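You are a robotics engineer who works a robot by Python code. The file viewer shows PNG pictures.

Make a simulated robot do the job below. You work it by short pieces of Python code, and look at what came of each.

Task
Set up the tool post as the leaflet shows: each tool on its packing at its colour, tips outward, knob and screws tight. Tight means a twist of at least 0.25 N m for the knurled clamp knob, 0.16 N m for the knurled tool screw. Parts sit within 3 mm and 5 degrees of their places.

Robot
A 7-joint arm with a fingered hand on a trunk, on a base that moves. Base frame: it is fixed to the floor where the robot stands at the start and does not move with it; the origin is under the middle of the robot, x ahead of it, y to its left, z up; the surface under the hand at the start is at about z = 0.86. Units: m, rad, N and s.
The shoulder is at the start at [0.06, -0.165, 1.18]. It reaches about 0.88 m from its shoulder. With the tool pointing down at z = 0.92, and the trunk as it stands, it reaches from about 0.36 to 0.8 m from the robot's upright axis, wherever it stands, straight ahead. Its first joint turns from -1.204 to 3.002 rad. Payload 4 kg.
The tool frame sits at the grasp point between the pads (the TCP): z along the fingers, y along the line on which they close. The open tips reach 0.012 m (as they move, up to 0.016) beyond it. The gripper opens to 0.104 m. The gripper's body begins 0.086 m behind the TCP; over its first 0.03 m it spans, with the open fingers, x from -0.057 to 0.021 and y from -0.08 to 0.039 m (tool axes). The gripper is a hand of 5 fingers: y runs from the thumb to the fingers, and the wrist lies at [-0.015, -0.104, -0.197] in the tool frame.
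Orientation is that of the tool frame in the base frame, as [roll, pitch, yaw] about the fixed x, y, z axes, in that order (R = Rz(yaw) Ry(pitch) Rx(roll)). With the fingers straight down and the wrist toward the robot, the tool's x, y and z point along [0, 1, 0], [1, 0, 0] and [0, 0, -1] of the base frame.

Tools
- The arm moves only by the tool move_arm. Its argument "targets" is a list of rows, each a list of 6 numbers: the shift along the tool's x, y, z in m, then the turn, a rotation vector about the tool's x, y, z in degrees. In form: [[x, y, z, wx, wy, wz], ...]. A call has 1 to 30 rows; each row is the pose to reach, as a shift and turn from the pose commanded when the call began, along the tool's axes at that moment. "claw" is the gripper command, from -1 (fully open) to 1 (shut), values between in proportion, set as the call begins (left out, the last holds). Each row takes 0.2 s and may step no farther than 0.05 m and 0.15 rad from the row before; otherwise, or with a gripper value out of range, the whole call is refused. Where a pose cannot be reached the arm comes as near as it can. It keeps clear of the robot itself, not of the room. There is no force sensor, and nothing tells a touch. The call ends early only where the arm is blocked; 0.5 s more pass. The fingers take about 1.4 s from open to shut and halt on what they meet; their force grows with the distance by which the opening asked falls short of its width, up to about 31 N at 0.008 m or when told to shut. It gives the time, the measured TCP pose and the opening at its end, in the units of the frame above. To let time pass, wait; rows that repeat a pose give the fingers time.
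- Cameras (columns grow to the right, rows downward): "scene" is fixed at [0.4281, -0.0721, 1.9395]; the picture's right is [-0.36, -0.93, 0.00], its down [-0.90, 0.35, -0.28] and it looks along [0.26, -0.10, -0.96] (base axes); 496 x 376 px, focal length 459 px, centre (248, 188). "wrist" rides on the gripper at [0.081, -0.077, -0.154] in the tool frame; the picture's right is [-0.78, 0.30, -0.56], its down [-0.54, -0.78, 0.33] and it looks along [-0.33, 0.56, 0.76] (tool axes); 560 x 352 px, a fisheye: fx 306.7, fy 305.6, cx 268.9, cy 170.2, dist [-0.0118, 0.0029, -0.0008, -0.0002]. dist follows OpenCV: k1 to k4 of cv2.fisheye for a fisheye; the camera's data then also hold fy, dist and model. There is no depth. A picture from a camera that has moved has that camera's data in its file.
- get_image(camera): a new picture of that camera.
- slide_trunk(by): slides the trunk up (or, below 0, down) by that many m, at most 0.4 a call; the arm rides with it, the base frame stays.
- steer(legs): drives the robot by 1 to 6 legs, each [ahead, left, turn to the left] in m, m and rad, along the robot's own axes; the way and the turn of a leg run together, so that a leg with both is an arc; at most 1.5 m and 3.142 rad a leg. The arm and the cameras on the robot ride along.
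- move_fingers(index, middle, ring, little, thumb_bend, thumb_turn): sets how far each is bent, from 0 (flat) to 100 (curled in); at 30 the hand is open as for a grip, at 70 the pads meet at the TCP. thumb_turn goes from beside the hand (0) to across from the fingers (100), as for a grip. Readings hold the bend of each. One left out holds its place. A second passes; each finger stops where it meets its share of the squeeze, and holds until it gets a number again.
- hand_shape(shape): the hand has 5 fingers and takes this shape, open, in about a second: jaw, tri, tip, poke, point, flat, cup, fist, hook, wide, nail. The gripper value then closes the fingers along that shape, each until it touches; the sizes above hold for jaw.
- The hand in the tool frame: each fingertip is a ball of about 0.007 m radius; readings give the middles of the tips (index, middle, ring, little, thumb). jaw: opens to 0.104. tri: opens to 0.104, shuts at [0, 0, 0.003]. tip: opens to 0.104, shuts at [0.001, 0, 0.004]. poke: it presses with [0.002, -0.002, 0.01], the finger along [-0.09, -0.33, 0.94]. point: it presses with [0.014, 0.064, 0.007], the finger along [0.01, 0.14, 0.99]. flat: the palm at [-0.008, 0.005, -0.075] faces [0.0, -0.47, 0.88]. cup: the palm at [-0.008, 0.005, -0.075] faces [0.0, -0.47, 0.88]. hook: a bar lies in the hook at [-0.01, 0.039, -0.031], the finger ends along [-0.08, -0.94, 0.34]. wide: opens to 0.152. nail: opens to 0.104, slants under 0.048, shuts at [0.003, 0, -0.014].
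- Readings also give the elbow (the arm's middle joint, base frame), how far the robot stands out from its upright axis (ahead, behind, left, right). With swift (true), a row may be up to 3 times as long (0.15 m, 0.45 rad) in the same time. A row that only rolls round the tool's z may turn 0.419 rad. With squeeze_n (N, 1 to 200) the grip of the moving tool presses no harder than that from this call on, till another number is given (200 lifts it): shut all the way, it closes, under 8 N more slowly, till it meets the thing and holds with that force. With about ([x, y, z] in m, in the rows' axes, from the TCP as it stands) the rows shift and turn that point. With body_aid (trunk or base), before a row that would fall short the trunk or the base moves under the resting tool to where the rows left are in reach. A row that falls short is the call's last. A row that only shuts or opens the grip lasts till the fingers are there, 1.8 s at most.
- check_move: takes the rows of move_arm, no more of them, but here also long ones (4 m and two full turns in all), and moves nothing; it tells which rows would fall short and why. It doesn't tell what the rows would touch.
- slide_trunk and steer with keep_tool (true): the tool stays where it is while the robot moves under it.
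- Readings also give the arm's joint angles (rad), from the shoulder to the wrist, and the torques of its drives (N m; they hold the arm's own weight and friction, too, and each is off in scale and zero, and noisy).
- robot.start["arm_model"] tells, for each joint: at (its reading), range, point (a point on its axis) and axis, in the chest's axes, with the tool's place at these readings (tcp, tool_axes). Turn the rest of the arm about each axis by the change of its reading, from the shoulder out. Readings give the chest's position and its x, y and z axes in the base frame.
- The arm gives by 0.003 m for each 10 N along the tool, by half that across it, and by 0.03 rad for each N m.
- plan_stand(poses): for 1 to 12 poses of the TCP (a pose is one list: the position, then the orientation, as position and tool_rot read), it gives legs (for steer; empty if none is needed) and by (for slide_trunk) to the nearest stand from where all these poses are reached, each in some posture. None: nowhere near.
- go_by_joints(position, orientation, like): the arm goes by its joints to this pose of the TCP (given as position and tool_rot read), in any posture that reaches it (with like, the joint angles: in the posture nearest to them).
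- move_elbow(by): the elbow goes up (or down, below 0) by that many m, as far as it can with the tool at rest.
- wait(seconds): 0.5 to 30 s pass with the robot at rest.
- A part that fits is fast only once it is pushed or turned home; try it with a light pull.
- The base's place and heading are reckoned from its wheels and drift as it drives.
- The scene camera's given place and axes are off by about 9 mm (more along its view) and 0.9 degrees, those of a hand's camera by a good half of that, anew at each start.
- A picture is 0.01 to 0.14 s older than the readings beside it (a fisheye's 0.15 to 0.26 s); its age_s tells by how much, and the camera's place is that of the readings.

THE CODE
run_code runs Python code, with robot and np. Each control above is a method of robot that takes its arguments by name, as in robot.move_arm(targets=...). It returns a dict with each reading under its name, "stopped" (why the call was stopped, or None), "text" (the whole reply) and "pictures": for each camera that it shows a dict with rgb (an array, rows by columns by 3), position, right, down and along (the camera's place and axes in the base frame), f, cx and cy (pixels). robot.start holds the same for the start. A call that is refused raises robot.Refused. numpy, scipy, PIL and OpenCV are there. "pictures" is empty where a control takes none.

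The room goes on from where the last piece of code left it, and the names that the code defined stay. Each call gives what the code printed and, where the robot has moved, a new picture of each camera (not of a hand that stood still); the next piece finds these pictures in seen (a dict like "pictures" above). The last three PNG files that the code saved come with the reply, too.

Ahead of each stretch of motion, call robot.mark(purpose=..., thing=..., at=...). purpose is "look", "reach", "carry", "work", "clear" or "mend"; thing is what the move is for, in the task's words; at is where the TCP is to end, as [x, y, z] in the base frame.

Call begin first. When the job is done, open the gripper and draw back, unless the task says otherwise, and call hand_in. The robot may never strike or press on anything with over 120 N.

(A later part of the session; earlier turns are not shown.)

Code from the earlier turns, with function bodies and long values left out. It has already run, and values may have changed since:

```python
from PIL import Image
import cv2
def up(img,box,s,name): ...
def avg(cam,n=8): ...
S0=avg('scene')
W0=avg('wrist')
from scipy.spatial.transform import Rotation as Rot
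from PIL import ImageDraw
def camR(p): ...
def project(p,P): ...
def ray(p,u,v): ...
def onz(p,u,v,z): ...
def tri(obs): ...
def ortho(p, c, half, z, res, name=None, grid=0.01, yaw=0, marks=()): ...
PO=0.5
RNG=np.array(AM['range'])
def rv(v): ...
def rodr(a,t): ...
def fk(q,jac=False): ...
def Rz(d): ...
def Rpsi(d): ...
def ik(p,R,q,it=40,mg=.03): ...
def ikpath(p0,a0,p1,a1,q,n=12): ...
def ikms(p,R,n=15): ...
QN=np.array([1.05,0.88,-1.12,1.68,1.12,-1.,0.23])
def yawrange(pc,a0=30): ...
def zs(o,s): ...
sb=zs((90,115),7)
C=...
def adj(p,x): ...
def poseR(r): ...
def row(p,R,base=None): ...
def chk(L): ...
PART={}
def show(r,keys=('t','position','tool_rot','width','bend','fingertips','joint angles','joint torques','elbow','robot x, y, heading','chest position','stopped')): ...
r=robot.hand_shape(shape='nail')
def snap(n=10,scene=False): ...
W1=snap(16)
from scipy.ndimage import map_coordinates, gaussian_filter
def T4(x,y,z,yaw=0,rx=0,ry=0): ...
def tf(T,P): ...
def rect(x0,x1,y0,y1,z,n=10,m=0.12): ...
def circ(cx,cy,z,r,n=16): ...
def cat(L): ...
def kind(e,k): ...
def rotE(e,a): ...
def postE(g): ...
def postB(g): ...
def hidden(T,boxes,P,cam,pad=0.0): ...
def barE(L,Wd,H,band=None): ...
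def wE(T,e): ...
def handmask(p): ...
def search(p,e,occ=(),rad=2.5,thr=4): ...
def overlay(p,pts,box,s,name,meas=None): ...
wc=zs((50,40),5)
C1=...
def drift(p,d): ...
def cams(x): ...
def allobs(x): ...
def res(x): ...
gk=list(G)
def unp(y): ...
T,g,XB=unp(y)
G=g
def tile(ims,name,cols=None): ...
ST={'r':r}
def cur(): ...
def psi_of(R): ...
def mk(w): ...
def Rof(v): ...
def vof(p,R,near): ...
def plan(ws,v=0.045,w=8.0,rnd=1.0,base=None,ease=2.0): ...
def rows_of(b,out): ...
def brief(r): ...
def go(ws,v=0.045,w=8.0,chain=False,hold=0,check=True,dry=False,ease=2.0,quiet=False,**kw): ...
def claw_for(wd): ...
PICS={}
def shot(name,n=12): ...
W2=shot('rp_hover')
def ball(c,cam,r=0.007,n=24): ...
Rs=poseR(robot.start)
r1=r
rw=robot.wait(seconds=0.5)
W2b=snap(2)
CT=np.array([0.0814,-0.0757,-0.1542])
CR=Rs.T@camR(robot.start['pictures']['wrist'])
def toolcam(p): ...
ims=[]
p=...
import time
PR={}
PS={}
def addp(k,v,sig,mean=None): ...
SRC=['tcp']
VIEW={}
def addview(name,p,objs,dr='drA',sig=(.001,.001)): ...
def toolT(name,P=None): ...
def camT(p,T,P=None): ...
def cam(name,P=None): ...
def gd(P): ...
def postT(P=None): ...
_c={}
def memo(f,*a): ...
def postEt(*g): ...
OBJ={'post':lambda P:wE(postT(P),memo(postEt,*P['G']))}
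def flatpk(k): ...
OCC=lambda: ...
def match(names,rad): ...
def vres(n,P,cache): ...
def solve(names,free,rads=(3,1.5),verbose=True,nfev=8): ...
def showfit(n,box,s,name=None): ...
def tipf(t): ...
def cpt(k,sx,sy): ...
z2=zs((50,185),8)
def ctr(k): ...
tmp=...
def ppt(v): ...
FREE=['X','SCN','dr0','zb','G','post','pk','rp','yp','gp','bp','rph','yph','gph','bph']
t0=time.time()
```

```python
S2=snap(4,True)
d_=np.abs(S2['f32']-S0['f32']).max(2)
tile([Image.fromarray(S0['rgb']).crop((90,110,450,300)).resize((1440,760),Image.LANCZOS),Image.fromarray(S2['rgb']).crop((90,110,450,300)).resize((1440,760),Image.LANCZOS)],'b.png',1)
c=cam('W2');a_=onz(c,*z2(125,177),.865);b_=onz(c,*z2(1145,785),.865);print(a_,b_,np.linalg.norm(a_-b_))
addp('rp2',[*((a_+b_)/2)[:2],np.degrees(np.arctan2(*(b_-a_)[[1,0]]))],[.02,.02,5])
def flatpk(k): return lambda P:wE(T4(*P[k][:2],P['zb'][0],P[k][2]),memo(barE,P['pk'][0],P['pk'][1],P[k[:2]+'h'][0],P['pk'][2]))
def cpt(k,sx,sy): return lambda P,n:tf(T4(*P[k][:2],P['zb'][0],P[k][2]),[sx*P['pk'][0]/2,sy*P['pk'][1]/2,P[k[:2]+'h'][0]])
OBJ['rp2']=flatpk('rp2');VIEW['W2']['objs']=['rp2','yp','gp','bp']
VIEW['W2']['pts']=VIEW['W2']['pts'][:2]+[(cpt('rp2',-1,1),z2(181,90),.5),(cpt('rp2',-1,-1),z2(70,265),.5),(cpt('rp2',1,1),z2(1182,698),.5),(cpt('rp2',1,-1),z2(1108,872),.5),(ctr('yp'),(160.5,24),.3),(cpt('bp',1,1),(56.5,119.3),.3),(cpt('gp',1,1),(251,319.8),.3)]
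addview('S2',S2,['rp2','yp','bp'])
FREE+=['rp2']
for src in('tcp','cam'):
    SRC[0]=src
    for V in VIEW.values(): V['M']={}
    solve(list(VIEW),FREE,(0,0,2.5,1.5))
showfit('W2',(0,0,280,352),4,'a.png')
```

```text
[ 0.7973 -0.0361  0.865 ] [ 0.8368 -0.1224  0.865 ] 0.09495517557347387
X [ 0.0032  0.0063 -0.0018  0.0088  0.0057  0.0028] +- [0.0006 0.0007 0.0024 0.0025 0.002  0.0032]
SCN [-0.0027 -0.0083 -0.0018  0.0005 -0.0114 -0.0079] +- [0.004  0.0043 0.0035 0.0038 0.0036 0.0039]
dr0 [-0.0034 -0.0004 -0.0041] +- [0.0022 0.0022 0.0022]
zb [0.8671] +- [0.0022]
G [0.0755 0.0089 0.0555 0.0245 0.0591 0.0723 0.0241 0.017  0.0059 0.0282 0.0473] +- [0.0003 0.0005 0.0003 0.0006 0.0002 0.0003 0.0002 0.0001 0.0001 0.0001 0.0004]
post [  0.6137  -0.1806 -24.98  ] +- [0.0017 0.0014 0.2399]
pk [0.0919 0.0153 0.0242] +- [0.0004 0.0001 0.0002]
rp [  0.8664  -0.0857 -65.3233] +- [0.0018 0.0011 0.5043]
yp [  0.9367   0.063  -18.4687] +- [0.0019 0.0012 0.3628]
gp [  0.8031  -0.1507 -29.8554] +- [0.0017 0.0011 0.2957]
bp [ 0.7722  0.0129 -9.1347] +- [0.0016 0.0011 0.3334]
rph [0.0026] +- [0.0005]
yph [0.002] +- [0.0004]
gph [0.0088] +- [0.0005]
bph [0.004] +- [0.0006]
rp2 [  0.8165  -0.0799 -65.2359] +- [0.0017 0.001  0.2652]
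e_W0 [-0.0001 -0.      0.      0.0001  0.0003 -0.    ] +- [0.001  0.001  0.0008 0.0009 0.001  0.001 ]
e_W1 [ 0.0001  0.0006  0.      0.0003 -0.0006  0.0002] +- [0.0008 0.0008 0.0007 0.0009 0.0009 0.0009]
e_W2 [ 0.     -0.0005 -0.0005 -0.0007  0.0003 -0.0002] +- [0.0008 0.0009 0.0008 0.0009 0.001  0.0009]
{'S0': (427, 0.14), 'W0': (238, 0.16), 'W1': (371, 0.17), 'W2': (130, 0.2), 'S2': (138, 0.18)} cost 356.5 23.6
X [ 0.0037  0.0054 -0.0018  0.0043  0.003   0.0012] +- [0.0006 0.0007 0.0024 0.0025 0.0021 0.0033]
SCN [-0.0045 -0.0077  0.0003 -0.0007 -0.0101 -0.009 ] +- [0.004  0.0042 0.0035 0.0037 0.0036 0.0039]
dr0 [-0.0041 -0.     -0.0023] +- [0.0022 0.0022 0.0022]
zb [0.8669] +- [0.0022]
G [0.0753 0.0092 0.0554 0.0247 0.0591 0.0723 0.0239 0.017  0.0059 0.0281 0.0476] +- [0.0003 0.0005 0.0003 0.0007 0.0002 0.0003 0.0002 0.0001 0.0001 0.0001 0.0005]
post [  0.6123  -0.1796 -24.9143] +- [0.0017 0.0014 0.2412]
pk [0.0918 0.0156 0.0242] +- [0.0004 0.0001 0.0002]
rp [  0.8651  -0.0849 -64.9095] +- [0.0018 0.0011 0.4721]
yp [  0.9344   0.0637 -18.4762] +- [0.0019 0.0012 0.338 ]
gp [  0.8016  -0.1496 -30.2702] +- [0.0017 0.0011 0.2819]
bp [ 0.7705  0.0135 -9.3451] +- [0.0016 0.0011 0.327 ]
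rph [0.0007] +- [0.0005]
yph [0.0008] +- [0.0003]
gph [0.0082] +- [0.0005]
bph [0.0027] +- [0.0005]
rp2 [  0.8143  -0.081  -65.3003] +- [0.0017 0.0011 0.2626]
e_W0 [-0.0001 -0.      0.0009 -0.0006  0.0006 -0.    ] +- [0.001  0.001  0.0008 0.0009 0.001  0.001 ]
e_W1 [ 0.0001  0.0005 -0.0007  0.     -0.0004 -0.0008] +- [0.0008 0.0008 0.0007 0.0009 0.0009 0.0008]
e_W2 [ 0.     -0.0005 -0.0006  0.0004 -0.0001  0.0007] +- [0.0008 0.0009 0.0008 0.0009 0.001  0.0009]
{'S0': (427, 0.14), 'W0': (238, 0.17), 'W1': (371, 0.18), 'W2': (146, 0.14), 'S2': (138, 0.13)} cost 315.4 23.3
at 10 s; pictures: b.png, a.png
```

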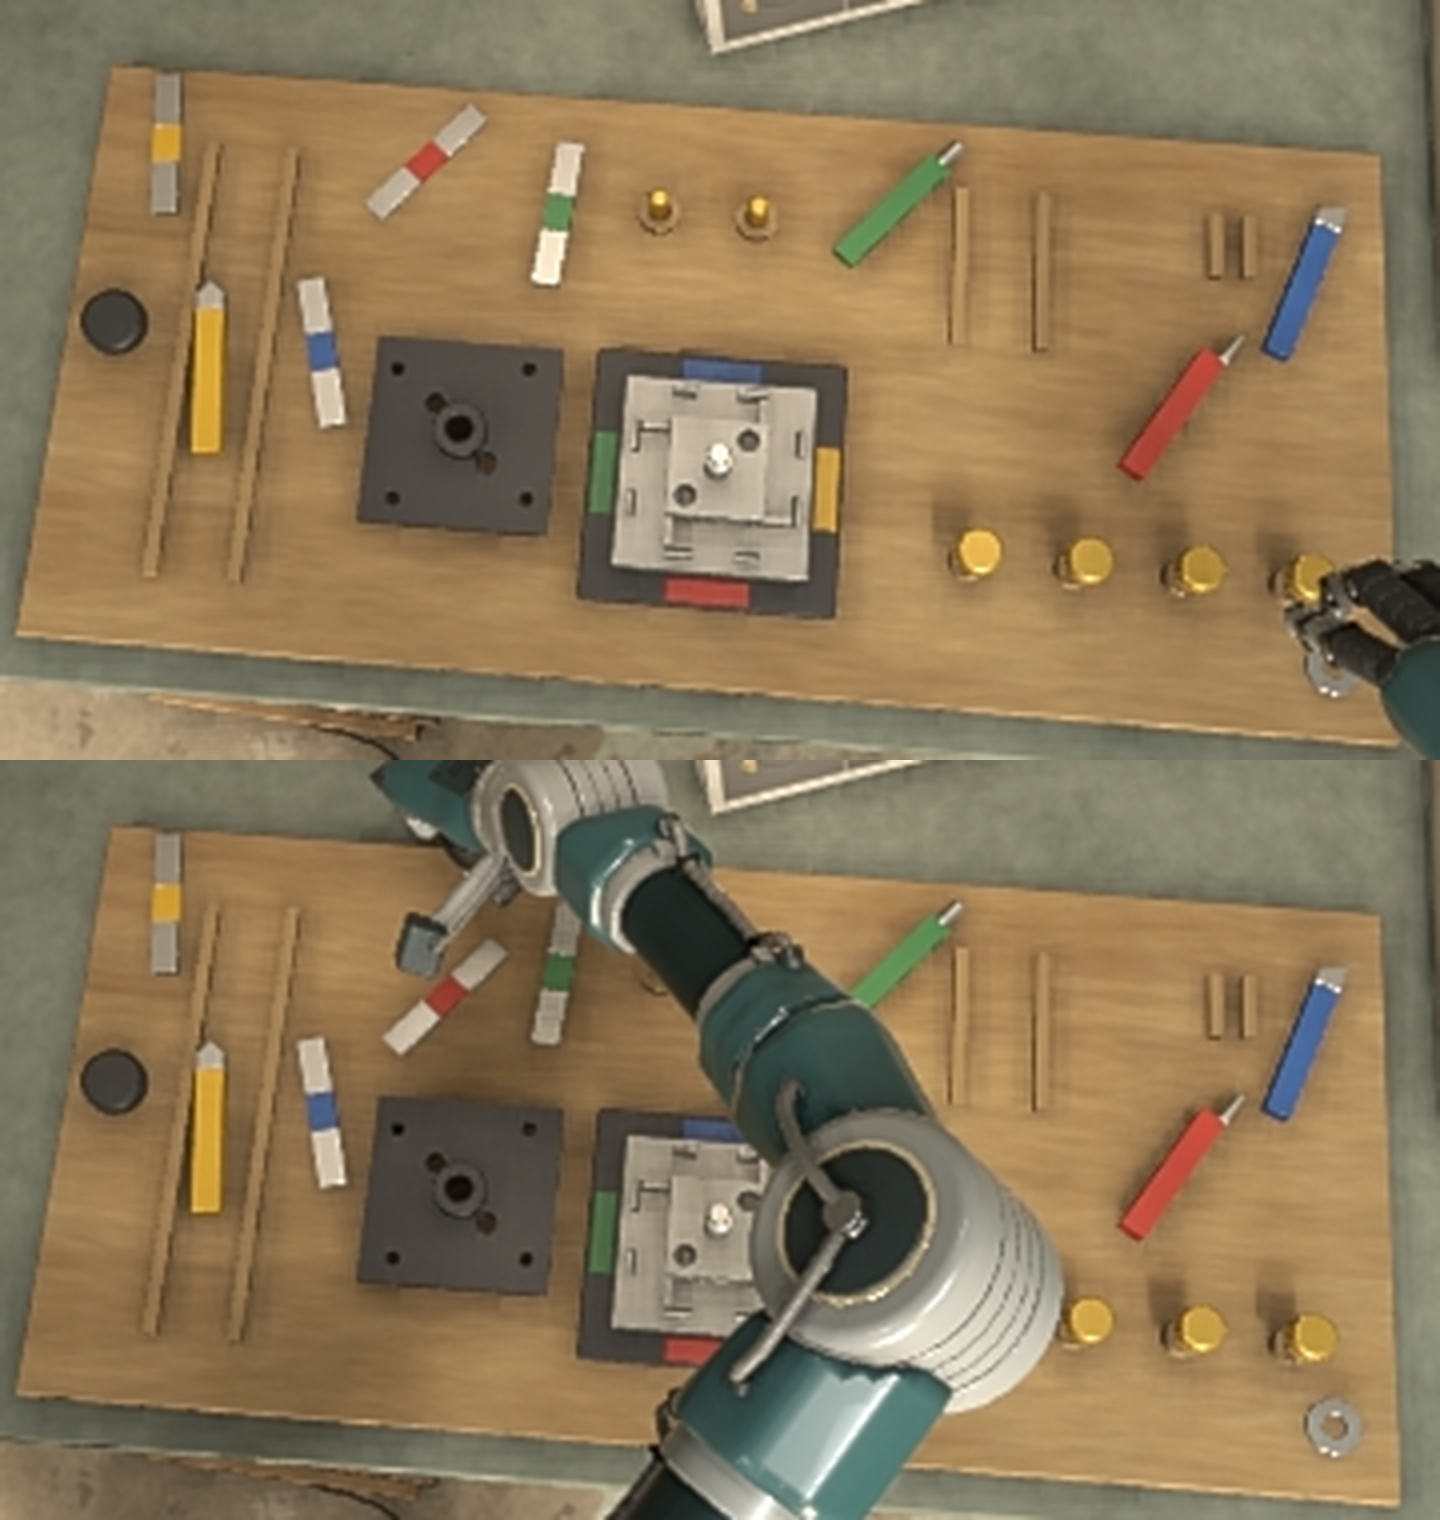

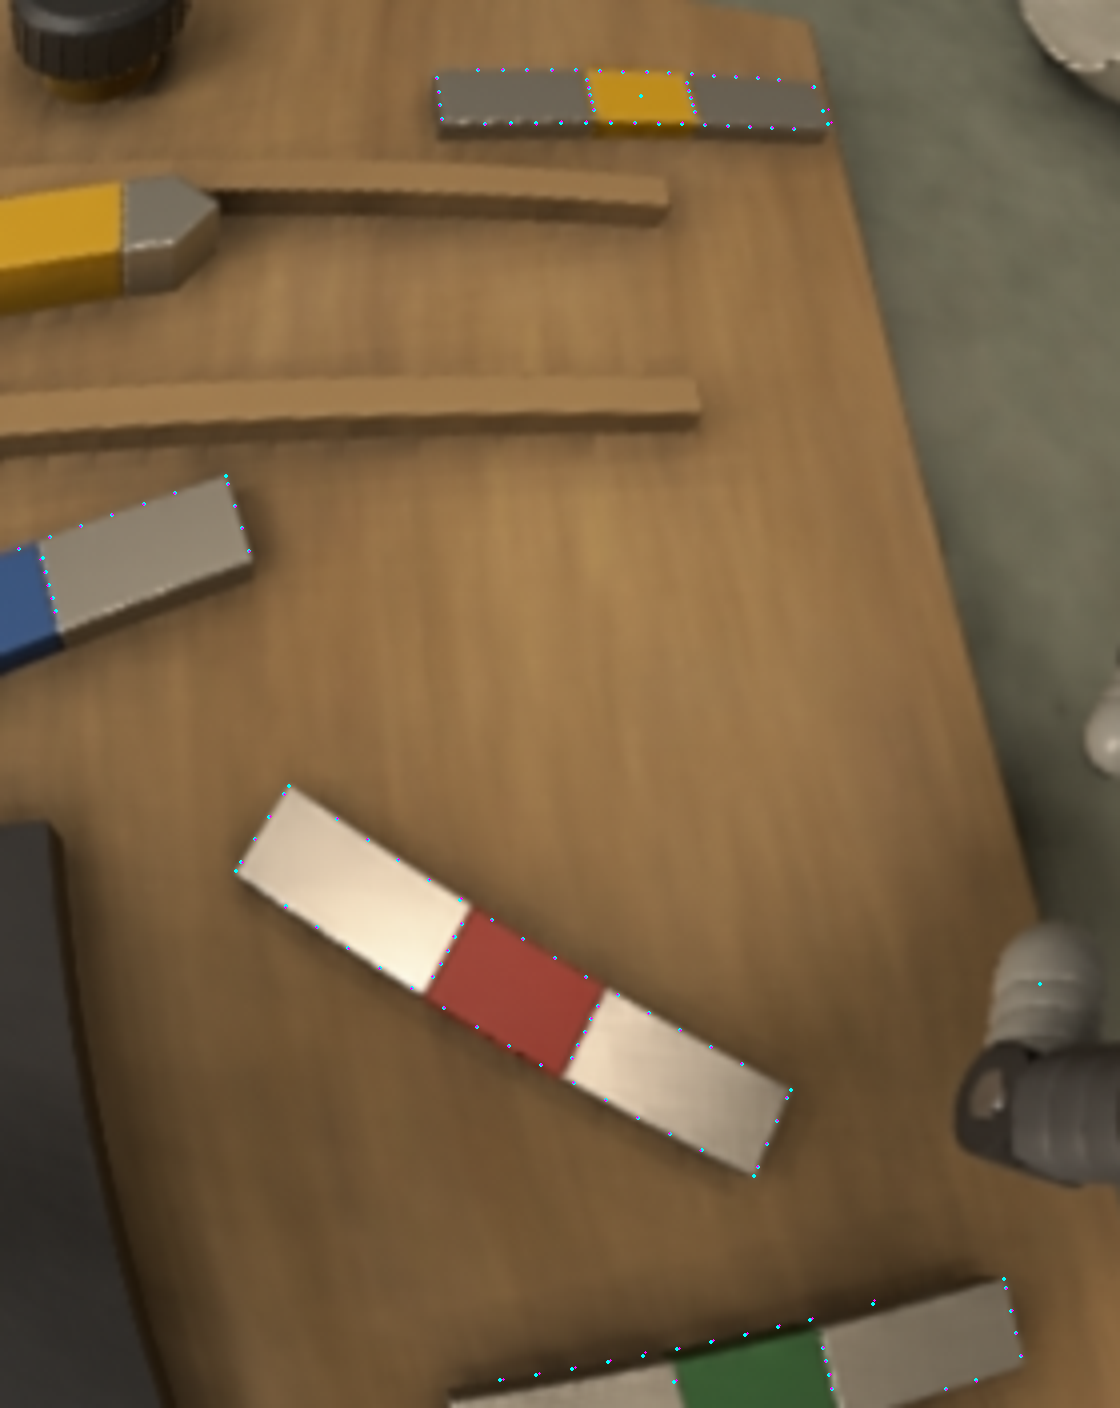

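```python
def planeview(c,o,ex,ey,xr,yr,res,grid=0.01,marks=()):
    # right = ex, down = ey
    a=np.arange(xr[0],xr[1],res)+res/2;b=np.arange(yr[0],yr[1],res)+res/2
    P=np.array(o)+a[None,:,None]*np.array(ex)+b[:,None,None]*np.array(ey)
    uv=project(c,P).astype(np.float32);I=Image.fromarray(cv2.remap(c['rgb'],uv[...,0]-PO,uv[...,1]-PO,cv2.INTER_CUBIC));d=ImageDraw.Draw(I,'RGBA')
    if grid:
        for x in np.arange(np.ceil(xr[0]/grid)*grid,xr[1],grid): r=(x-xr[0])/res;d.line([(r,0),(r,I.height)],fill=(0,255,255,70));d.text((r+1,2),'%.0f'%(x*1000),fill=(255,255,255))
        for y in np.arange(np.ceil(yr[0]/grid)*grid,yr[1],grid): r=(y-yr[0])/res;d.line([(0,r),(I.width,r)],fill=(0,255,255,70));d.text((2,r+1),'%.0f'%(y*1000),fill=(255,255,255))
    for x,y,rr in marks: d.ellipse([(x-rr-xr[0])/res,(y-rr-yr[0])/res,(x+rr-xr[0])/res,(y+rr-yr[0])/res],outline=(255,0,255))
    return I
def sideview(p,tips=(),xr=(-.08,.08),yr=(-.08,.03),res=.00015,x=.0025):
    return planeview(camT(p,np.eye(4)),[x,0,0],[0,1,0],[0,0,1],xr,yr,res,marks=[(t[1],t[2],.007) for t in tips])
tile([sideview(W1,[r1['fingertips'][i] for i in(0,4)]),sideview(W2,[rw['fingertips'][i] for i in(0,4)])],'a.png',1)
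```

```text
at 10 s; pictures: a.png
```

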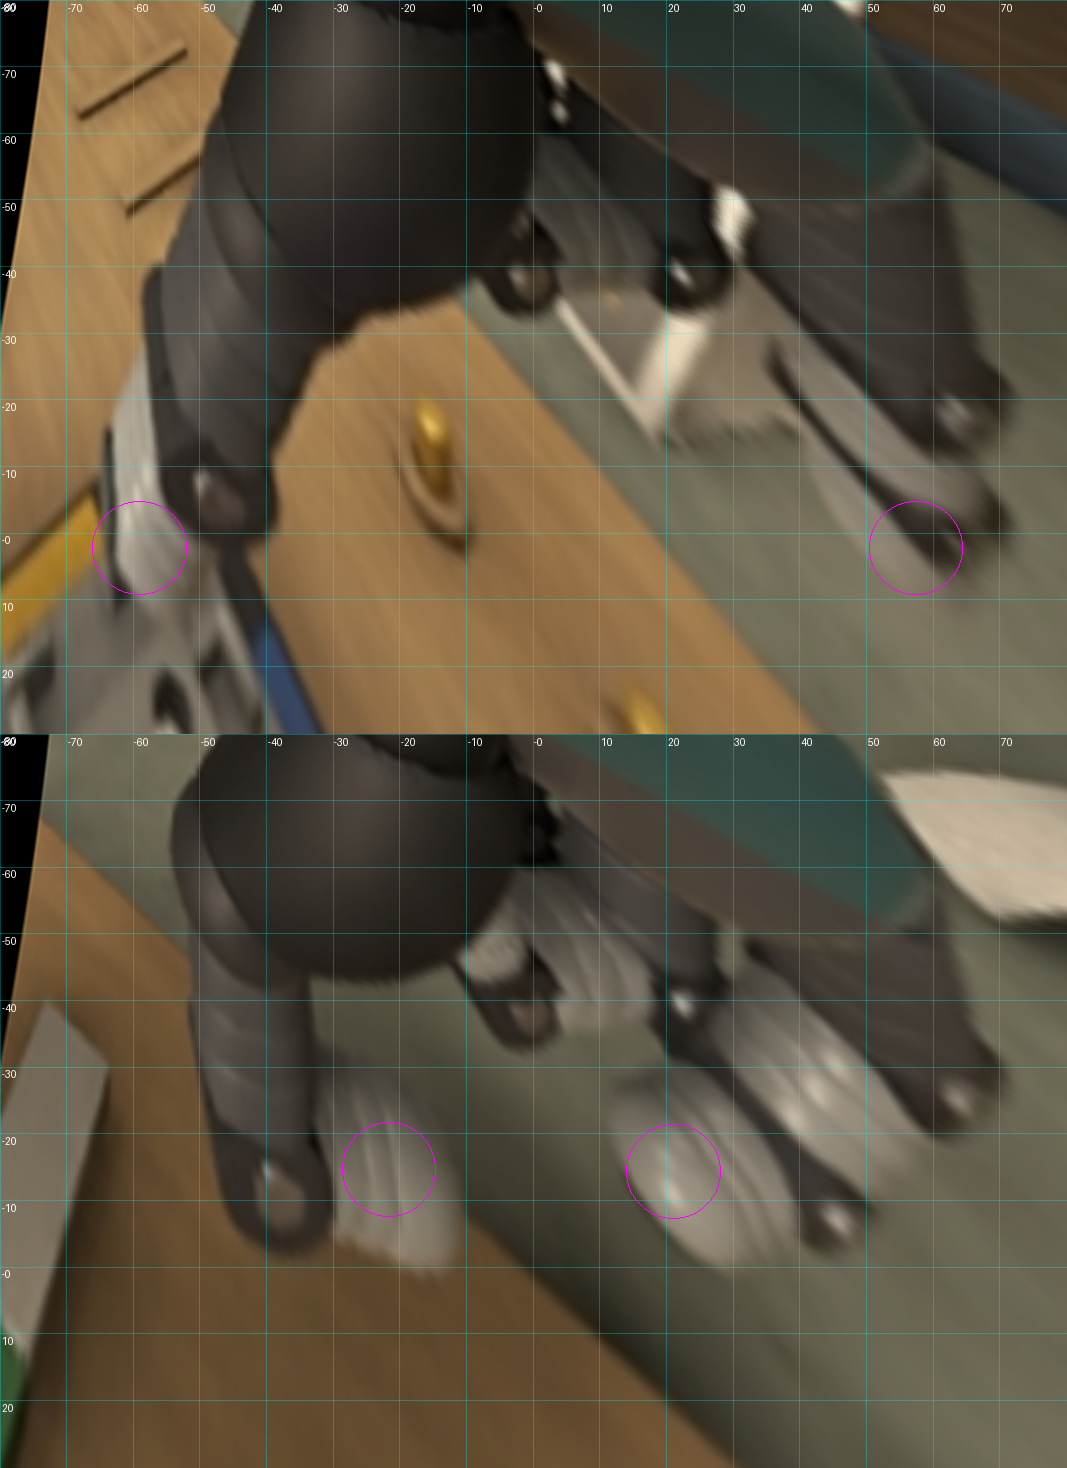

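```python
SRC[0]='cam'
def cur():
    p=robot.get_image(camera='wrist')['pictures']['wrist'];Rt=Rot.from_matrix(camR(p)@CR.T).as_matrix()
    return p['position']-Rt@CT,Rt
def shot(name,n=12):
    p=snap(n);p['r']=ST['r'];p['tcp']=np.array(ST['r']['position']);PICS[name]=p;return p
def dirv(a): return np.array([np.cos(np.radians(a)),np.sin(np.radians(a)),0])
SLOT=dict(r=0,y=90,b=180,g=270)
def slotpose(k,s=0.060,n=0.0372):
    a=PR['post'][2]+SLOT[k];y=dirv(a);x=dirv(a+90)
    return np.r_[PR['post'][:2],0]-n*y-(s+0.0025)*x,a
def pkpose(k,off=0.0385):
    a=PR[k][2];return np.r_[PR[k][:2],0]+(off+0.0025)*dirv(a),a+90
pg,ag=pkpose('gp');ps_,as_=slotpose('g');Z=np.array([0,0,1.])
print(pg,ag,ps_,as_)
for a in(as_,as_-360):
    go([(pg+Z*.86,ag),(pg+Z*.97,ag),(ps_+Z*.97,a),(ps_+Z*.88,a)],dry=True)
for k,sl in(('bp','b'),('yp','y'),('rp2','r')):
    pg_,ag_=pkpose(k);ps2,as2=slotpose(sl)
    go([(pg_+Z*.86,ag_),(pg_+Z*.97,ag_),(ps2+Z*.97,as2),(ps2+Z*.88,as2)],dry=True)
```

```text
[ 0.837  -0.1702  0.    ] 59.72983134024213 [ 0.5713 -0.1196  0.    ] 245.08573230537064
34 rows; would fall short: row 4, 5, 24, 25, 26, 27, 28, 29, 30 (row 4: joint 1, 5 at its end (1 is at the shoulder); short by 0.006 m and 0.052 rad; another posture of the arm reaches the last pose; with body_aid the robot looks for a place from which the rows are in reach)
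33 rows; would fall short: row 5, 16, 17, 18, 19, 20, 21, 22, 23, 24, 25, 26, 27, 28, 29, 30 (row 5: joint 1, 5 at its end (1 is at the shoulder); short by 0.015 m and 0.122 rad; another posture of the arm reaches the last pose; with body_aid the robot looks for a place from which the rows are in reach)
23 rows; every row is in reach
22 rows; would fall short: row 3, 4, 5, 6, 7, 8, 9, 10 (row 3: joint 1, 5 at its end (1 is at the shoulder); short by 0.006 m and 0.017 rad; another posture of the arm reaches the last pose; with body_aid the robot looks for a place from which the rows are in reach)
15 rows; every row is in reach
at 10 s; pictures: scene, wrist
```

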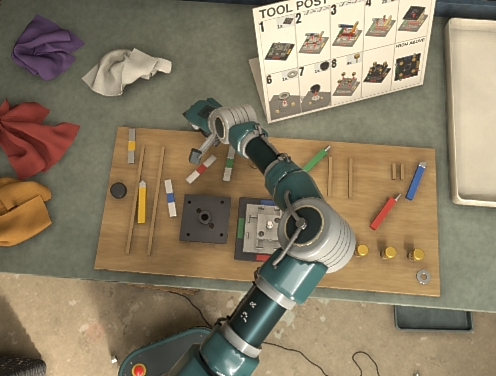

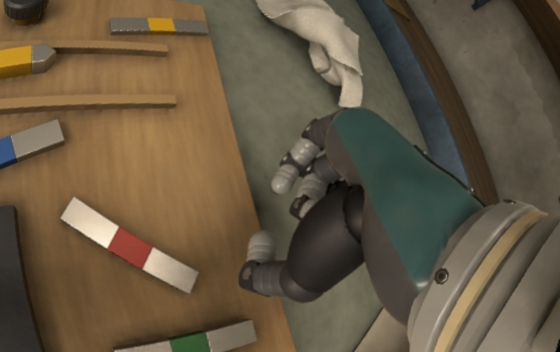

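```python
def chest(p,b=(0.285,0.247,1.179)): return np.array(p)-np.array(b)
def ikopt(p,R,q,it=30):
    mid=RNG.mean(1);hw=(RNG[:,1]-RNG[:,0])/2
    for k in range(it):
        pp,RR,J,ps=fk(q,True);e=np.r_[p-pp,0.3*Rot.from_matrix(R@RR.T).as_rotvec()];J=J.copy();J[3:]*=.3
        Ji=J.T@np.linalg.inv(J@J.T+(1e-4+.05*e@e)*np.eye(6));m=np.minimum(q-RNG[:,0],RNG[:,1]-q)
        g=-np.sign(q-mid)*np.exp(-m/0.25)*0.5;g[1]-=0.3*np.exp(-(1.57-q[1])/0.2)
        dq=Ji@e+(np.eye(7)-Ji@J)@np.clip(g,-.3,.3)*(k<it-4);dq*=min(1,.2/(np.abs(dq).max()+1e-9));q=np.clip(q+dq,RNG[:,0],RNG[:,1])
    pp,RR,J,ps=fk(q,True);return q,np.linalg.norm(p-pp)+.3*Rot.from_matrix(R@RR.T).magnitude(),ps
def track(L,q,b,pr=True):
    p0,a0=L[0][1:];q,e,ps=ikopt(chest(p0,b),Rpsi(a0),q,80)
    for nm,p,a in L:
        n=int(max(np.linalg.norm(p-p0)/.04,abs(a-a0)/12))+1;em=0
        for t in np.linspace(0,1,n+1)[1:]: q,e,ps=ikopt(chest(p0+(p-p0)*t,b),Rpsi(a0+(a-a0)*t),q,12);em=max(em,e)
        p0,a0=p,a;m=np.minimum(q-RNG[:,0],RNG[:,1]-q)
        if pr: print(nm,round(a),q.round(2),'err',round(em,3),'margin',m.min().round(2),'j',m.argmin()+1,'elbow',(ps[3]+b).round(2))
    return q
bA=np.array([0.285,0.247,1.179])
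def PK(k): p,a=pkpose(k);return (k,p+Z*.857,a)
def SL(k,da=0): p,a=slotpose(k);return ('slot '+k,p+Z*.882,a+da)
track([PK('gp'),SL('g',-360),PK('rp2'),SL('r'),PK('yp'),SL('y'),PK('bp'),SL('b')],QN,bA)
def TL(k):
    P=PART[k];d=P[0]-P[1];d/=np.linalg.norm(d);return (k,P[0]-.005*d+[-.008,-.005,-.01],np.degrees(np.arctan2(d[1],d[0]))+90)
for bB in([0.17,0.03,1.179],[0.15,0.06,1.179]):
    print(bB);track([PK('gp'),SL('g',-360),PK('rp2'),SL('r'),PK('bp'),SL('b'),TL('yt'),SL('y'),TL('rt'),SL('r'),TL('bt'),SL('b'),TL('gt'),SL('g',-360),('knob',np.array([.83,.128,.88]),20),('wash',np.array([.385,-.47,.86]),-30)],QN,np.array(bB))
```

```text
gp 60 [ 0.85  1.08 -0.79  1.07  1.85 -1.3  -1.28] err 0.0 margin 0.71 j 6 elbow [ 0.48 -0.21  1.08]
slot g -115 [ 0.68  1.45 -1.03  2.34  1.1  -2.01  2.87] err 0.004 margin 0.0 j 6 elbow [ 0.39 -0.25  1.14]
rp2 25 [ 0.75  1.27 -0.93  1.58  1.51 -0.79 -0.25] err 0.0 margin 0.93 j 4 elbow [ 0.43 -0.23  1.11]
slot r -25 [ 0.92  2.16 -1.63  2.28  0.61 -0.46  1.27] err 0.0 margin 0.23 j 4 elbow [ 0.21 -0.21  1.29]
yp 72 [ 1.21  0.5  -1.06  0.65  1.74 -1.28 -1.27] err 0.0 margin 0.62 j 4 elbow [ 0.64 -0.06  1.08]
slot y 65 [ 0.57  1.69 -1.01  1.46  2.45 -1.12 -1.68] err 0.0 margin 0.42 j 5 elbow [ 0.34 -0.25  1.21]
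bp 81 [ 0.82  0.98 -0.84  1.48  1.76 -1.3  -1.14] err 0.0 margin 0.71 j 6 elbow [ 0.5  -0.19  1.05]
slot b 155 [ 1.48  1.25 -1.75  1.51  1.97 -1.8  -2.45] err 0.0 margin 0.2 j 6 elbow [ 0.47 -0.23  1.17]
[0.17, 0.03, 1.179]
gp 60 [ 1.14  0.68 -1.12  1.01  1.7  -1.1  -0.92] err 0.0 margin 0.91 j 6 elbow [ 0.48 -0.33  1.07]
slot g -115 [ 1.92  0.45 -2.32  1.96  1.81 -1.55  3.  ] err 0.106 margin 0.0 j 7 elbow [ 0.53 -0.27  1.27]
rp2 25 [ 1.37  0.76 -1.63  1.4   1.26 -0.72  0.34] err 0.056 margin 0.93 j 3 elbow [ 0.48 -0.35  1.13]
slot r -25 [ 1.02  1.41 -1.44  2.49  0.53 -1.41  1.66] err 0.0 margin 0.03 j 4 elbow [ 0.3  -0.46  1.14]
bp 81 [ 1.23  0.43 -1.31  1.03  1.78 -1.1  -0.98] err 0.0 margin 0.83 j 2 elbow [ 0.53 -0.26  1.08]
slot b 155 [ 1.49  0.68 -1.75  1.27  2.13 -1.68 -2.14] err 0.0 margin 0.33 j 6 elbow [ 0.51 -0.33  1.15]
yt 72 [ 1.33  0.35 -1.5   1.09  1.76 -0.91 -0.67] err 0.0 margin 0.76 j 2 elbow [ 0.55 -0.23  1.1 ]
slot y 65 [ 1.    1.29 -1.18  1.74  1.89 -0.97 -0.9 ] err 0.0 margin 0.78 j 4 elbow [ 0.33 -0.45  1.13]
rt 32 [ 0.9   1.69 -1.36  1.5   2.35 -0.74 -1.17] err 0.0 margin 0.51 j 5 elbow [ 0.22 -0.47  1.2 ]
slot r -25 [ 0.97  1.4  -1.39  2.49  0.53 -1.42  1.65] err 0.0 margin 0.03 j 4 elbow [ 0.29 -0.46  1.14]
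bt 44 [ 1.01  1.29 -1.17  0.64  2.27 -1.33 -1.6 ] err 0.0 margin 0.6 j 5 elbow [ 0.33 -0.45  1.13]
slot b 155 [ 1.5   0.68 -1.77  1.27  2.14 -1.67 -2.15] err 0.0 margin 0.33 j 6 elbow [ 0.51 -0.33  1.16]
gt 24 [ 1.07  1.25 -1.26  1.36  1.73 -0.77 -0.45] err 0.0 margin 1.14 j 5 elbow [ 0.34 -0.45  1.13]
slot g -115 [ 1.89  0.47 -2.29  1.96  1.79 -1.58  3.  ] err 0.108 margin 0.0 j 7 elbow [ 0.53 -0.27  1.27]
knob 20 [ 1.43  0.22 -1.66  1.25  0.98 -0.95  0.89] err 0.063 margin 0.62 j 2 elbow [ 0.56 -0.19  1.13]
wash -30 [ 0.77  2.22 -1.73  2.22  0.12 -0.32  1.78] err 0.0 margin 0.29 j 4 elbow [ 0.1  -0.41  1.31]
[0.15, 0.06, 1.179]
gp 60 [ 1.18  0.62 -1.09  0.8   1.74 -1.16 -1.07] err 0.0 margin 0.76 j 4 elbow [ 0.48 -0.28  1.08]
slot g -115 [ 1.86  0.56 -2.26  1.92  1.72 -1.63  3.  ] err 0.078 margin 0.0 j 7 elbow [ 0.5  -0.27  1.25]
rp2 25 [ 1.35  0.75 -1.59  1.28  1.37 -0.72  0.16] err 0.023 margin 0.98 j 3 elbow [ 0.46 -0.32  1.12]
slot r -25 [ 1.01  1.46 -1.4   2.4   0.58 -1.3   1.57] err 0.0 margin 0.11 j 4 elbow [ 0.26 -0.44  1.15]
bp 81 [ 1.23  0.41 -1.25  0.9   1.79 -1.17 -1.1 ] err 0.0 margin 0.81 j 2 elbow [ 0.51 -0.22  1.08]
slot b 155 [ 1.51  0.66 -1.79  1.14  2.14 -1.72 -2.25] err 0.0 margin 0.28 j 6 elbow [ 0.49 -0.29  1.16]
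yt 72 [ 1.32  0.36 -1.46  0.98  1.82 -0.96 -0.8 ] err 0.0 margin 0.76 j 2 elbow [ 0.53 -0.2   1.1 ]
slot y 65 [ 0.98  1.26 -1.13  1.6   1.94 -1.05 -1.  ] err 0.0 margin 0.91 j 4 elbow [ 0.31 -0.42  1.12]
rt 32 [ 0.6   1.61 -1.02  1.32  2.39 -0.83 -1.24] err 0.0 margin 0.47 j 5 elbow [ 0.22 -0.44  1.18]
slot r -25 [ 0.88  1.46 -1.26  2.4   0.58 -1.31  1.56] err 0.0 margin 0.11 j 4 elbow [ 0.26 -0.44  1.15]
bt 44 [ 1.22  1.01 -1.08  0.06  2.   -1.54 -1.81] err 0.015 margin 0.02 j 4 elbow [ 0.4  -0.38  1.12]
slot b 155 [ 1.52  0.66 -1.81  1.14  2.16 -1.72 -2.26] err 0.0 margin 0.29 j 6 elbow [ 0.49 -0.29  1.16]
gt 24 [ 1.08  1.18 -1.23  1.18  1.8  -0.83 -0.6 ] err 0.0 margin 1.06 j 5 elbow [ 0.34 -0.41  1.12]
slot g -115 [ 1.85  0.57 -2.25  1.92  1.71 -1.65  3.  ] err 0.079 margin 0.0 j 7 elbow [ 0.5  -0.27  1.25]
knob 20 [ 1.42  0.26 -1.64  1.21  1.02 -0.92  0.79] err 0.035 margin 0.66 j 2 elbow [ 0.54 -0.17  1.13]
wash -30 [ 0.79  2.17 -1.68  2.11  0.38 -0.27  1.54] err 0.0 margin 0.4 j 2 elbow [ 0.08 -0.39  1.3 ]
at 10 s; pictures: none, as the robot has not moved
```

```python
qn=np.array(rw['joint angles'])
def up_to(p,a,q,p0,a0):
    for t in np.linspace(0,1,12)[1:]: q,e,ps=ik(chest(p0+(p-p0)*t),Rpsi(a0+(a-a0)*t),q,20)
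    return q,e
pc=cur()[0]
for pu,au in[(pc+[0,0,.1],25),(np.array([.75,-.2,1.02]),40),(np.array([.70,-.22,1.02]),50),(np.array([.66,-.2,1.0]),55)]:
    qu,e=up_to(pu,au,qn,pc,25)
    for pl,al in[(pu,au),(np.array([.82,-.17,.98]),58)]:
        ql,e2,ps=ikopt(chest(pl),Rpsi(al),np.array([.85,1.08,-.79,1.07,1.85,-1.3,-1.28]),60)
        Ps=np.array([fk(qu+(ql-qu)*t)[0]+bA for t in np.linspace(0,1,9)])
        print(pu.round(2),qu.round(2),round(e,3),'->',ql.round(2),'mid',Ps[4].round(2),'zmin',Ps[:,2].min().round(3))
pg,ag=pkpose('gp');py,ay=pkpose('yp');psg,asg=slotpose('g')
for via in[([.70,-.22,1.0],50),([.64,-.2,1.0],60),([.62,-.25,.98],65)]:
    go([via,(pg+Z*.86,ag),(pg+Z*.97,ag),(psg+Z*.97,asg-360),(psg+Z*.88,asg-360)],dry=True)
for uv in[(269,123),(416,92),(250,59),(253,9),(435,0)]: print(onz(cam('S0'),*uv,.852),onz(cam('S0'),*uv,1.03))
```

```text
[ 0.88 -0.12  1.  ] [-0.87  2.07  0.58  1.45  2.21 -0.67 -0.42] 0.0 -> [ 1.04  1.13 -0.76  1.45  1.46 -1.22 -0.24] mid [ 0.78 -0.28  1.  ] zmin 0.965
[ 0.88 -0.12  1.  ] [-0.87  2.07  0.58  1.45  2.21 -0.67 -0.42] 0.0 -> [ 1.    1.21 -0.75  1.25  1.86 -1.44 -1.06] mid [ 0.76 -0.29  1.01] zmin 0.966
[ 0.75 -0.2   1.02] [-0.36  1.55  0.48  1.56  1.99 -1.21 -0.77] 0.0 -> [ 0.86  1.58 -0.76  1.56  2.02 -1.19 -0.78] mid [ 0.75 -0.2   1.02] zmin 1.02
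[ 0.75 -0.2   1.02] [-0.36  1.55  0.48  1.56  1.99 -1.21 -0.77] 0.0 -> [ 1.    1.21 -0.75  1.25  1.86 -1.44 -1.06] mid [ 0.76 -0.21  0.98] zmin 0.969
[ 0.7  -0.22  1.02] [-0.33  1.38  0.64  1.56  1.92 -1.5  -0.94] 0.0 -> [ 1.34  1.68 -1.26  1.56  2.15 -1.3  -1.04] mid [ 0.73 -0.19  1.03] zmin 1.02
[ 0.7  -0.22  1.02] [-0.33  1.38  0.64  1.56  1.92 -1.5  -0.94] 0.0 -> [ 1.    1.21 -0.75  1.25  1.86 -1.44 -1.06] mid [ 0.75 -0.2   0.98] zmin 0.972
[ 0.66 -0.2   1.  ] [-0.41  1.23  0.79  1.7   1.85 -1.61 -0.96] 0.0 -> [ 1.46  1.78 -1.43  1.7   2.17 -1.28 -1.11] mid [ 0.72 -0.14  1.03] zmin 1.0
[ 0.66 -0.2   1.  ] [-0.41  1.23  0.79  1.7   1.85 -1.61 -0.96] 0.0 -> [ 1.    1.21 -0.75  1.25  1.86 -1.44 -1.06] mid [ 0.75 -0.17  0.97] zmin 0.968
38 rows; would fall short: row 9, 18, 19, 20, 21, 22, 23, 24, 25, 26, 27, 28, 29, 30 (row 9: joint 1, 5 at its end (1 is at the shoulder); short by 0.008 m and 0.017 rad; another posture of the arm reaches the last pose; with body_aid the robot looks for a place from which the rows are in reach)
40 rows; every row is in reach
41 rows; would fall short: row 19, 20, 21, 22, 23, 24, 25, 26, 27, 28, 29, 30 (row 19: joint 2, 5 at its end (1 is at the shoulder); short by 0.011 m and 0.14 rad; another posture of the arm reaches the last pose; with body_aid the robot looks for a place from which the rows are in reach)
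[ 0.8765 -0.2838  0.852 ] [ 0.8047 -0.249   1.03  ]
[ 0.8231 -0.6758  0.852 ] [ 0.76   -0.5769  1.03  ]
[ 1.0684 -0.3033  0.852 ] [ 0.9651 -0.2653  1.03  ]
[ 1.2128 -0.3663  0.852 ] [ 1.086  -0.3179  1.03  ]
[ 1.0605 -0.8512  0.852 ] [ 0.9585 -0.7236  1.03  ]
at 10 s; pictures: scene, wrist
```

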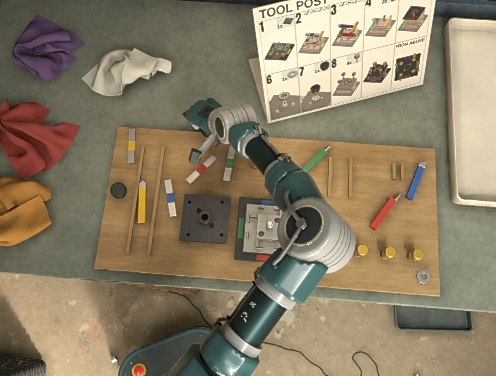

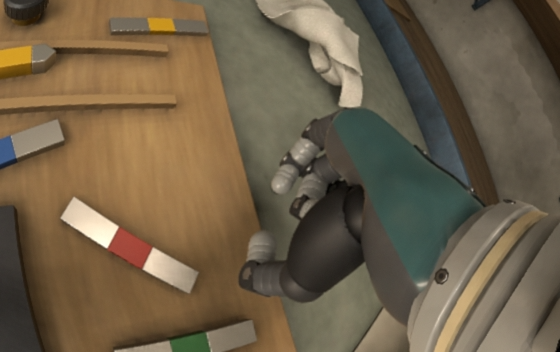

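```python
robot.mark(purpose='reach',thing='green packing',at=[*pg[:2],0.86])
go([([.83,-.13,.965],32),([.66,-.2,1.0],60)])
print(cur()[0])
```

```text
t 12.4 pose [0.6618, -0.2001, 1.0025, 60.3432, 0.2631, -0.4011] w 0.0289 stopped None | err mm [ 1.8 -0.1  2.5] [ 0.34  0.26 -0.4 ]
   q [-0.508, 1.312, 0.81, 1.688, 1.939, -1.567, -1.051] tau [6.12, 10.91, 6.86, 3.67, 0.51, 0.39, -0.1] tips [0.0021, 0.0228, -0.0135] [0.0027, -0.0217, -0.0147] chest z 1.1806
[ 0.6597 -0.2013  1.0022]
at 12 s; pictures: scene, wrist
```

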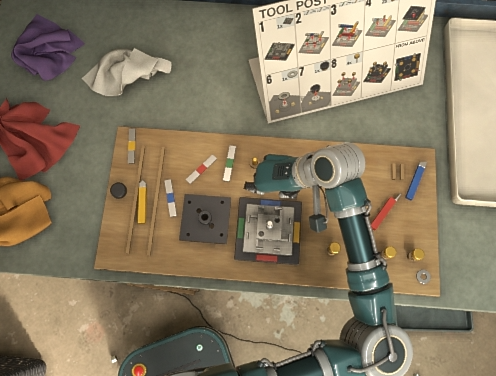

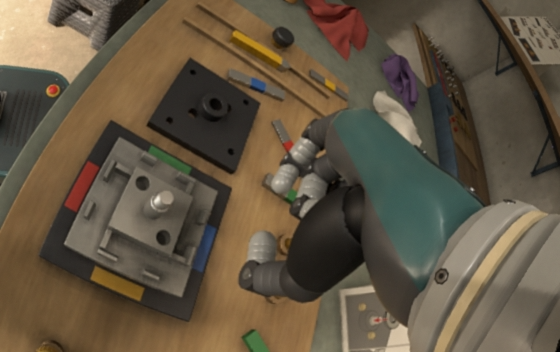

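```python
W3=shot('via');W3['polys']=W2['polys']
print('cam-derived minus reading (tool)',poseR(ST['r']).T@(cur()[0]-W3['tcp']))
addview('W3',W3,['post','yp','bp'])
PR['yph'][:]=.004;PR['bph'][:]=.006;PR['rph'][:]=.004
for k in('yph','bph','rph'): PS[k]=(PR[k].copy(),np.array([.001]))
PR['zb'][:]=.864
for src in('tcp','cam'):
    SRC[0]=src
    solve(list(VIEW),FREE,(4,2.5,1.5))
showfit('W3',(30,110,240,330),6,'a.png')
ortho(cam('W3'),PR['post'][:2],0.065,PR['zb'][0]+PR['G'][3]+0.008,0.00012,'b.png',grid=0.01,yaw=np.radians(PR['post'][2]))
pg,ag=pkpose('gp');psg,asg=slotpose('g')
go([(pg+Z*.93,ag),(pg+Z*.86,ag),(pg+Z*.95,ag),(psg+Z*.97,asg-360),(psg+Z*.88,asg-360)],dry=True)
```

```text
cam-derived minus reading (tool) [ 0.0012 -0.0021  0.0003]
X [ 0.003   0.0051 -0.0043  0.0036  0.0046  0.0033] +- [0.0006 0.0007 0.0018 0.0022 0.0016 0.0029]
SCN [-0.0123 -0.0236 -0.0034 -0.0151 -0.0032 -0.0077] +- [0.004  0.0041 0.0033 0.0037 0.0036 0.0035]
dr0 [-0.0034 -0.0001 -0.0012] +- [0.002 0.002 0.002]
zb [0.8694] +- [0.0016]
G [0.0752 0.0089 0.0559 0.0234 0.0574 0.0722 0.0241 0.0171 0.0058 0.0282 0.0475] +- [0.0002 0.0004 0.0002 0.0005 0.0002 0.0002 0.0001 0.0001 0.0001 0.0001 0.0004]
post [  0.6121  -0.1792 -25.0358] +- [0.0012 0.0009 0.2105]
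pk [0.0909 0.0151 0.024 ] +- [0.0003 0.0001 0.0001]
rp [  0.8626  -0.0848 -65.5703] +- [0.0013 0.0009 0.5042]
yp [  0.9309   0.0629 -18.5688] +- [0.0016 0.0012 0.32  ]
gp [  0.8003  -0.1495 -30.0046] +- [0.0012 0.0008 0.2823]
bp [ 0.7694  0.0138 -9.443 ] +- [0.0013 0.0009 0.2898]
rph [0.0045] +- [0.0005]
yph [0.0059] +- [0.0002]
gph [0.0093] +- [0.0004]
bph [0.0078] +- [0.0003]
rp2 [  0.812   -0.0795 -65.4536] +- [0.0012 0.0008 0.2861]
e_W0 [-0.0001 -0.      0.0004 -0.0006  0.0005 -0.    ] +- [0.001  0.001  0.0008 0.0009 0.001  0.001 ]
e_W1 [0.001  0.0005 0.0003 0.0001 0.0003 0.0003] +- [0.0007 0.0008 0.0007 0.0009 0.0009 0.0008]
e_W2 [-0.0009  0.     -0.0011  0.0003 -0.0002 -0.0011] +- [0.0008 0.0008 0.0007 0.0009 0.001  0.0008]
e_W3 [-0.0002 -0.0005 -0.0003  0.0001 -0.0006  0.0009] +- [0.0007 0.0009 0.0006 0.0009 0.0009 0.0008]
{'S0': (427, 0.17), 'W0': (238, 0.17), 'W1': (371, 0.23), 'W2': (135, 0.2), 'S2': (138, 0.21), 'W3': (240, 0.2)} cost 562.3 44.0
X [ 0.0034  0.0046 -0.004   0.0006  0.0027  0.0044] +- [0.0006 0.0007 0.0018 0.0022 0.0016 0.0028]
SCN [-0.0078 -0.0161 -0.0013 -0.0096 -0.0076 -0.0052] +- [0.0038 0.004  0.0033 0.0036 0.0034 0.0035]
dr0 [-0.0031  0.0019 -0.0016] +- [0.002  0.002  0.0021]
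zb [0.87] +- [0.0016]
G [0.0748 0.0088 0.0558 0.0232 0.0572 0.072  0.024  0.017  0.006  0.0279 0.0475] +- [0.0002 0.0004 0.0002 0.0005 0.0002 0.0002 0.0001 0.0001 0.0001 0.0001 0.0004]
post [  0.6108  -0.178  -25.1694] +- [0.0012 0.0009 0.2083]
pk [0.091  0.0152 0.024 ] +- [0.0003 0.0001 0.0001]
rp [  0.8625  -0.0842 -65.2409] +- [0.0013 0.0009 0.4587]
yp [  0.9321   0.0636 -18.8628] +- [0.0016 0.0012 0.3049]
gp [  0.7989  -0.1488 -30.1048] +- [0.0012 0.0008 0.2836]
bp [ 0.7692  0.0144 -9.5421] +- [0.0013 0.0009 0.2962]
rph [0.0016] +- [0.0005]
yph [0.0011] +- [0.0002]
gph [0.0082] +- [0.0005]
bph [0.0035] +- [0.0003]
rp2 [  0.8124  -0.0793 -65.5152] +- [0.0012 0.0008 0.2438]
e_W0 [-0.0001  0.0001  0.0003 -0.0006  0.0004 -0.    ] +- [0.001  0.001  0.0008 0.0009 0.0009 0.001 ]
e_W1 [ 0.0004  0.0003  0.0001  0.0004 -0.0001 -0.0006] +- [0.0007 0.0008 0.0007 0.0009 0.0009 0.0007]
e_W2 [ 0.0001  0.0005 -0.0007 -0.0002 -0.      0.0002] +- [0.0008 0.0008 0.0007 0.0009 0.001  0.0008]
e_W3 [-0.0005 -0.0009 -0.0003  0.0002 -0.0002  0.0005] +- [0.0007 0.0009 0.0006 0.0009 0.0009 0.0007]
{'S0': (427, 0.17), 'W0': (238, 0.18), 'W1': (370, 0.21), 'W2': (150, 0.17), 'S2': (138, 0.11), 'W3': (291, 0.18)} cost 495.5 48.1
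34 rows; every row is in reach
at 12 s; pictures: scene, wrist, a.png, b.png
```

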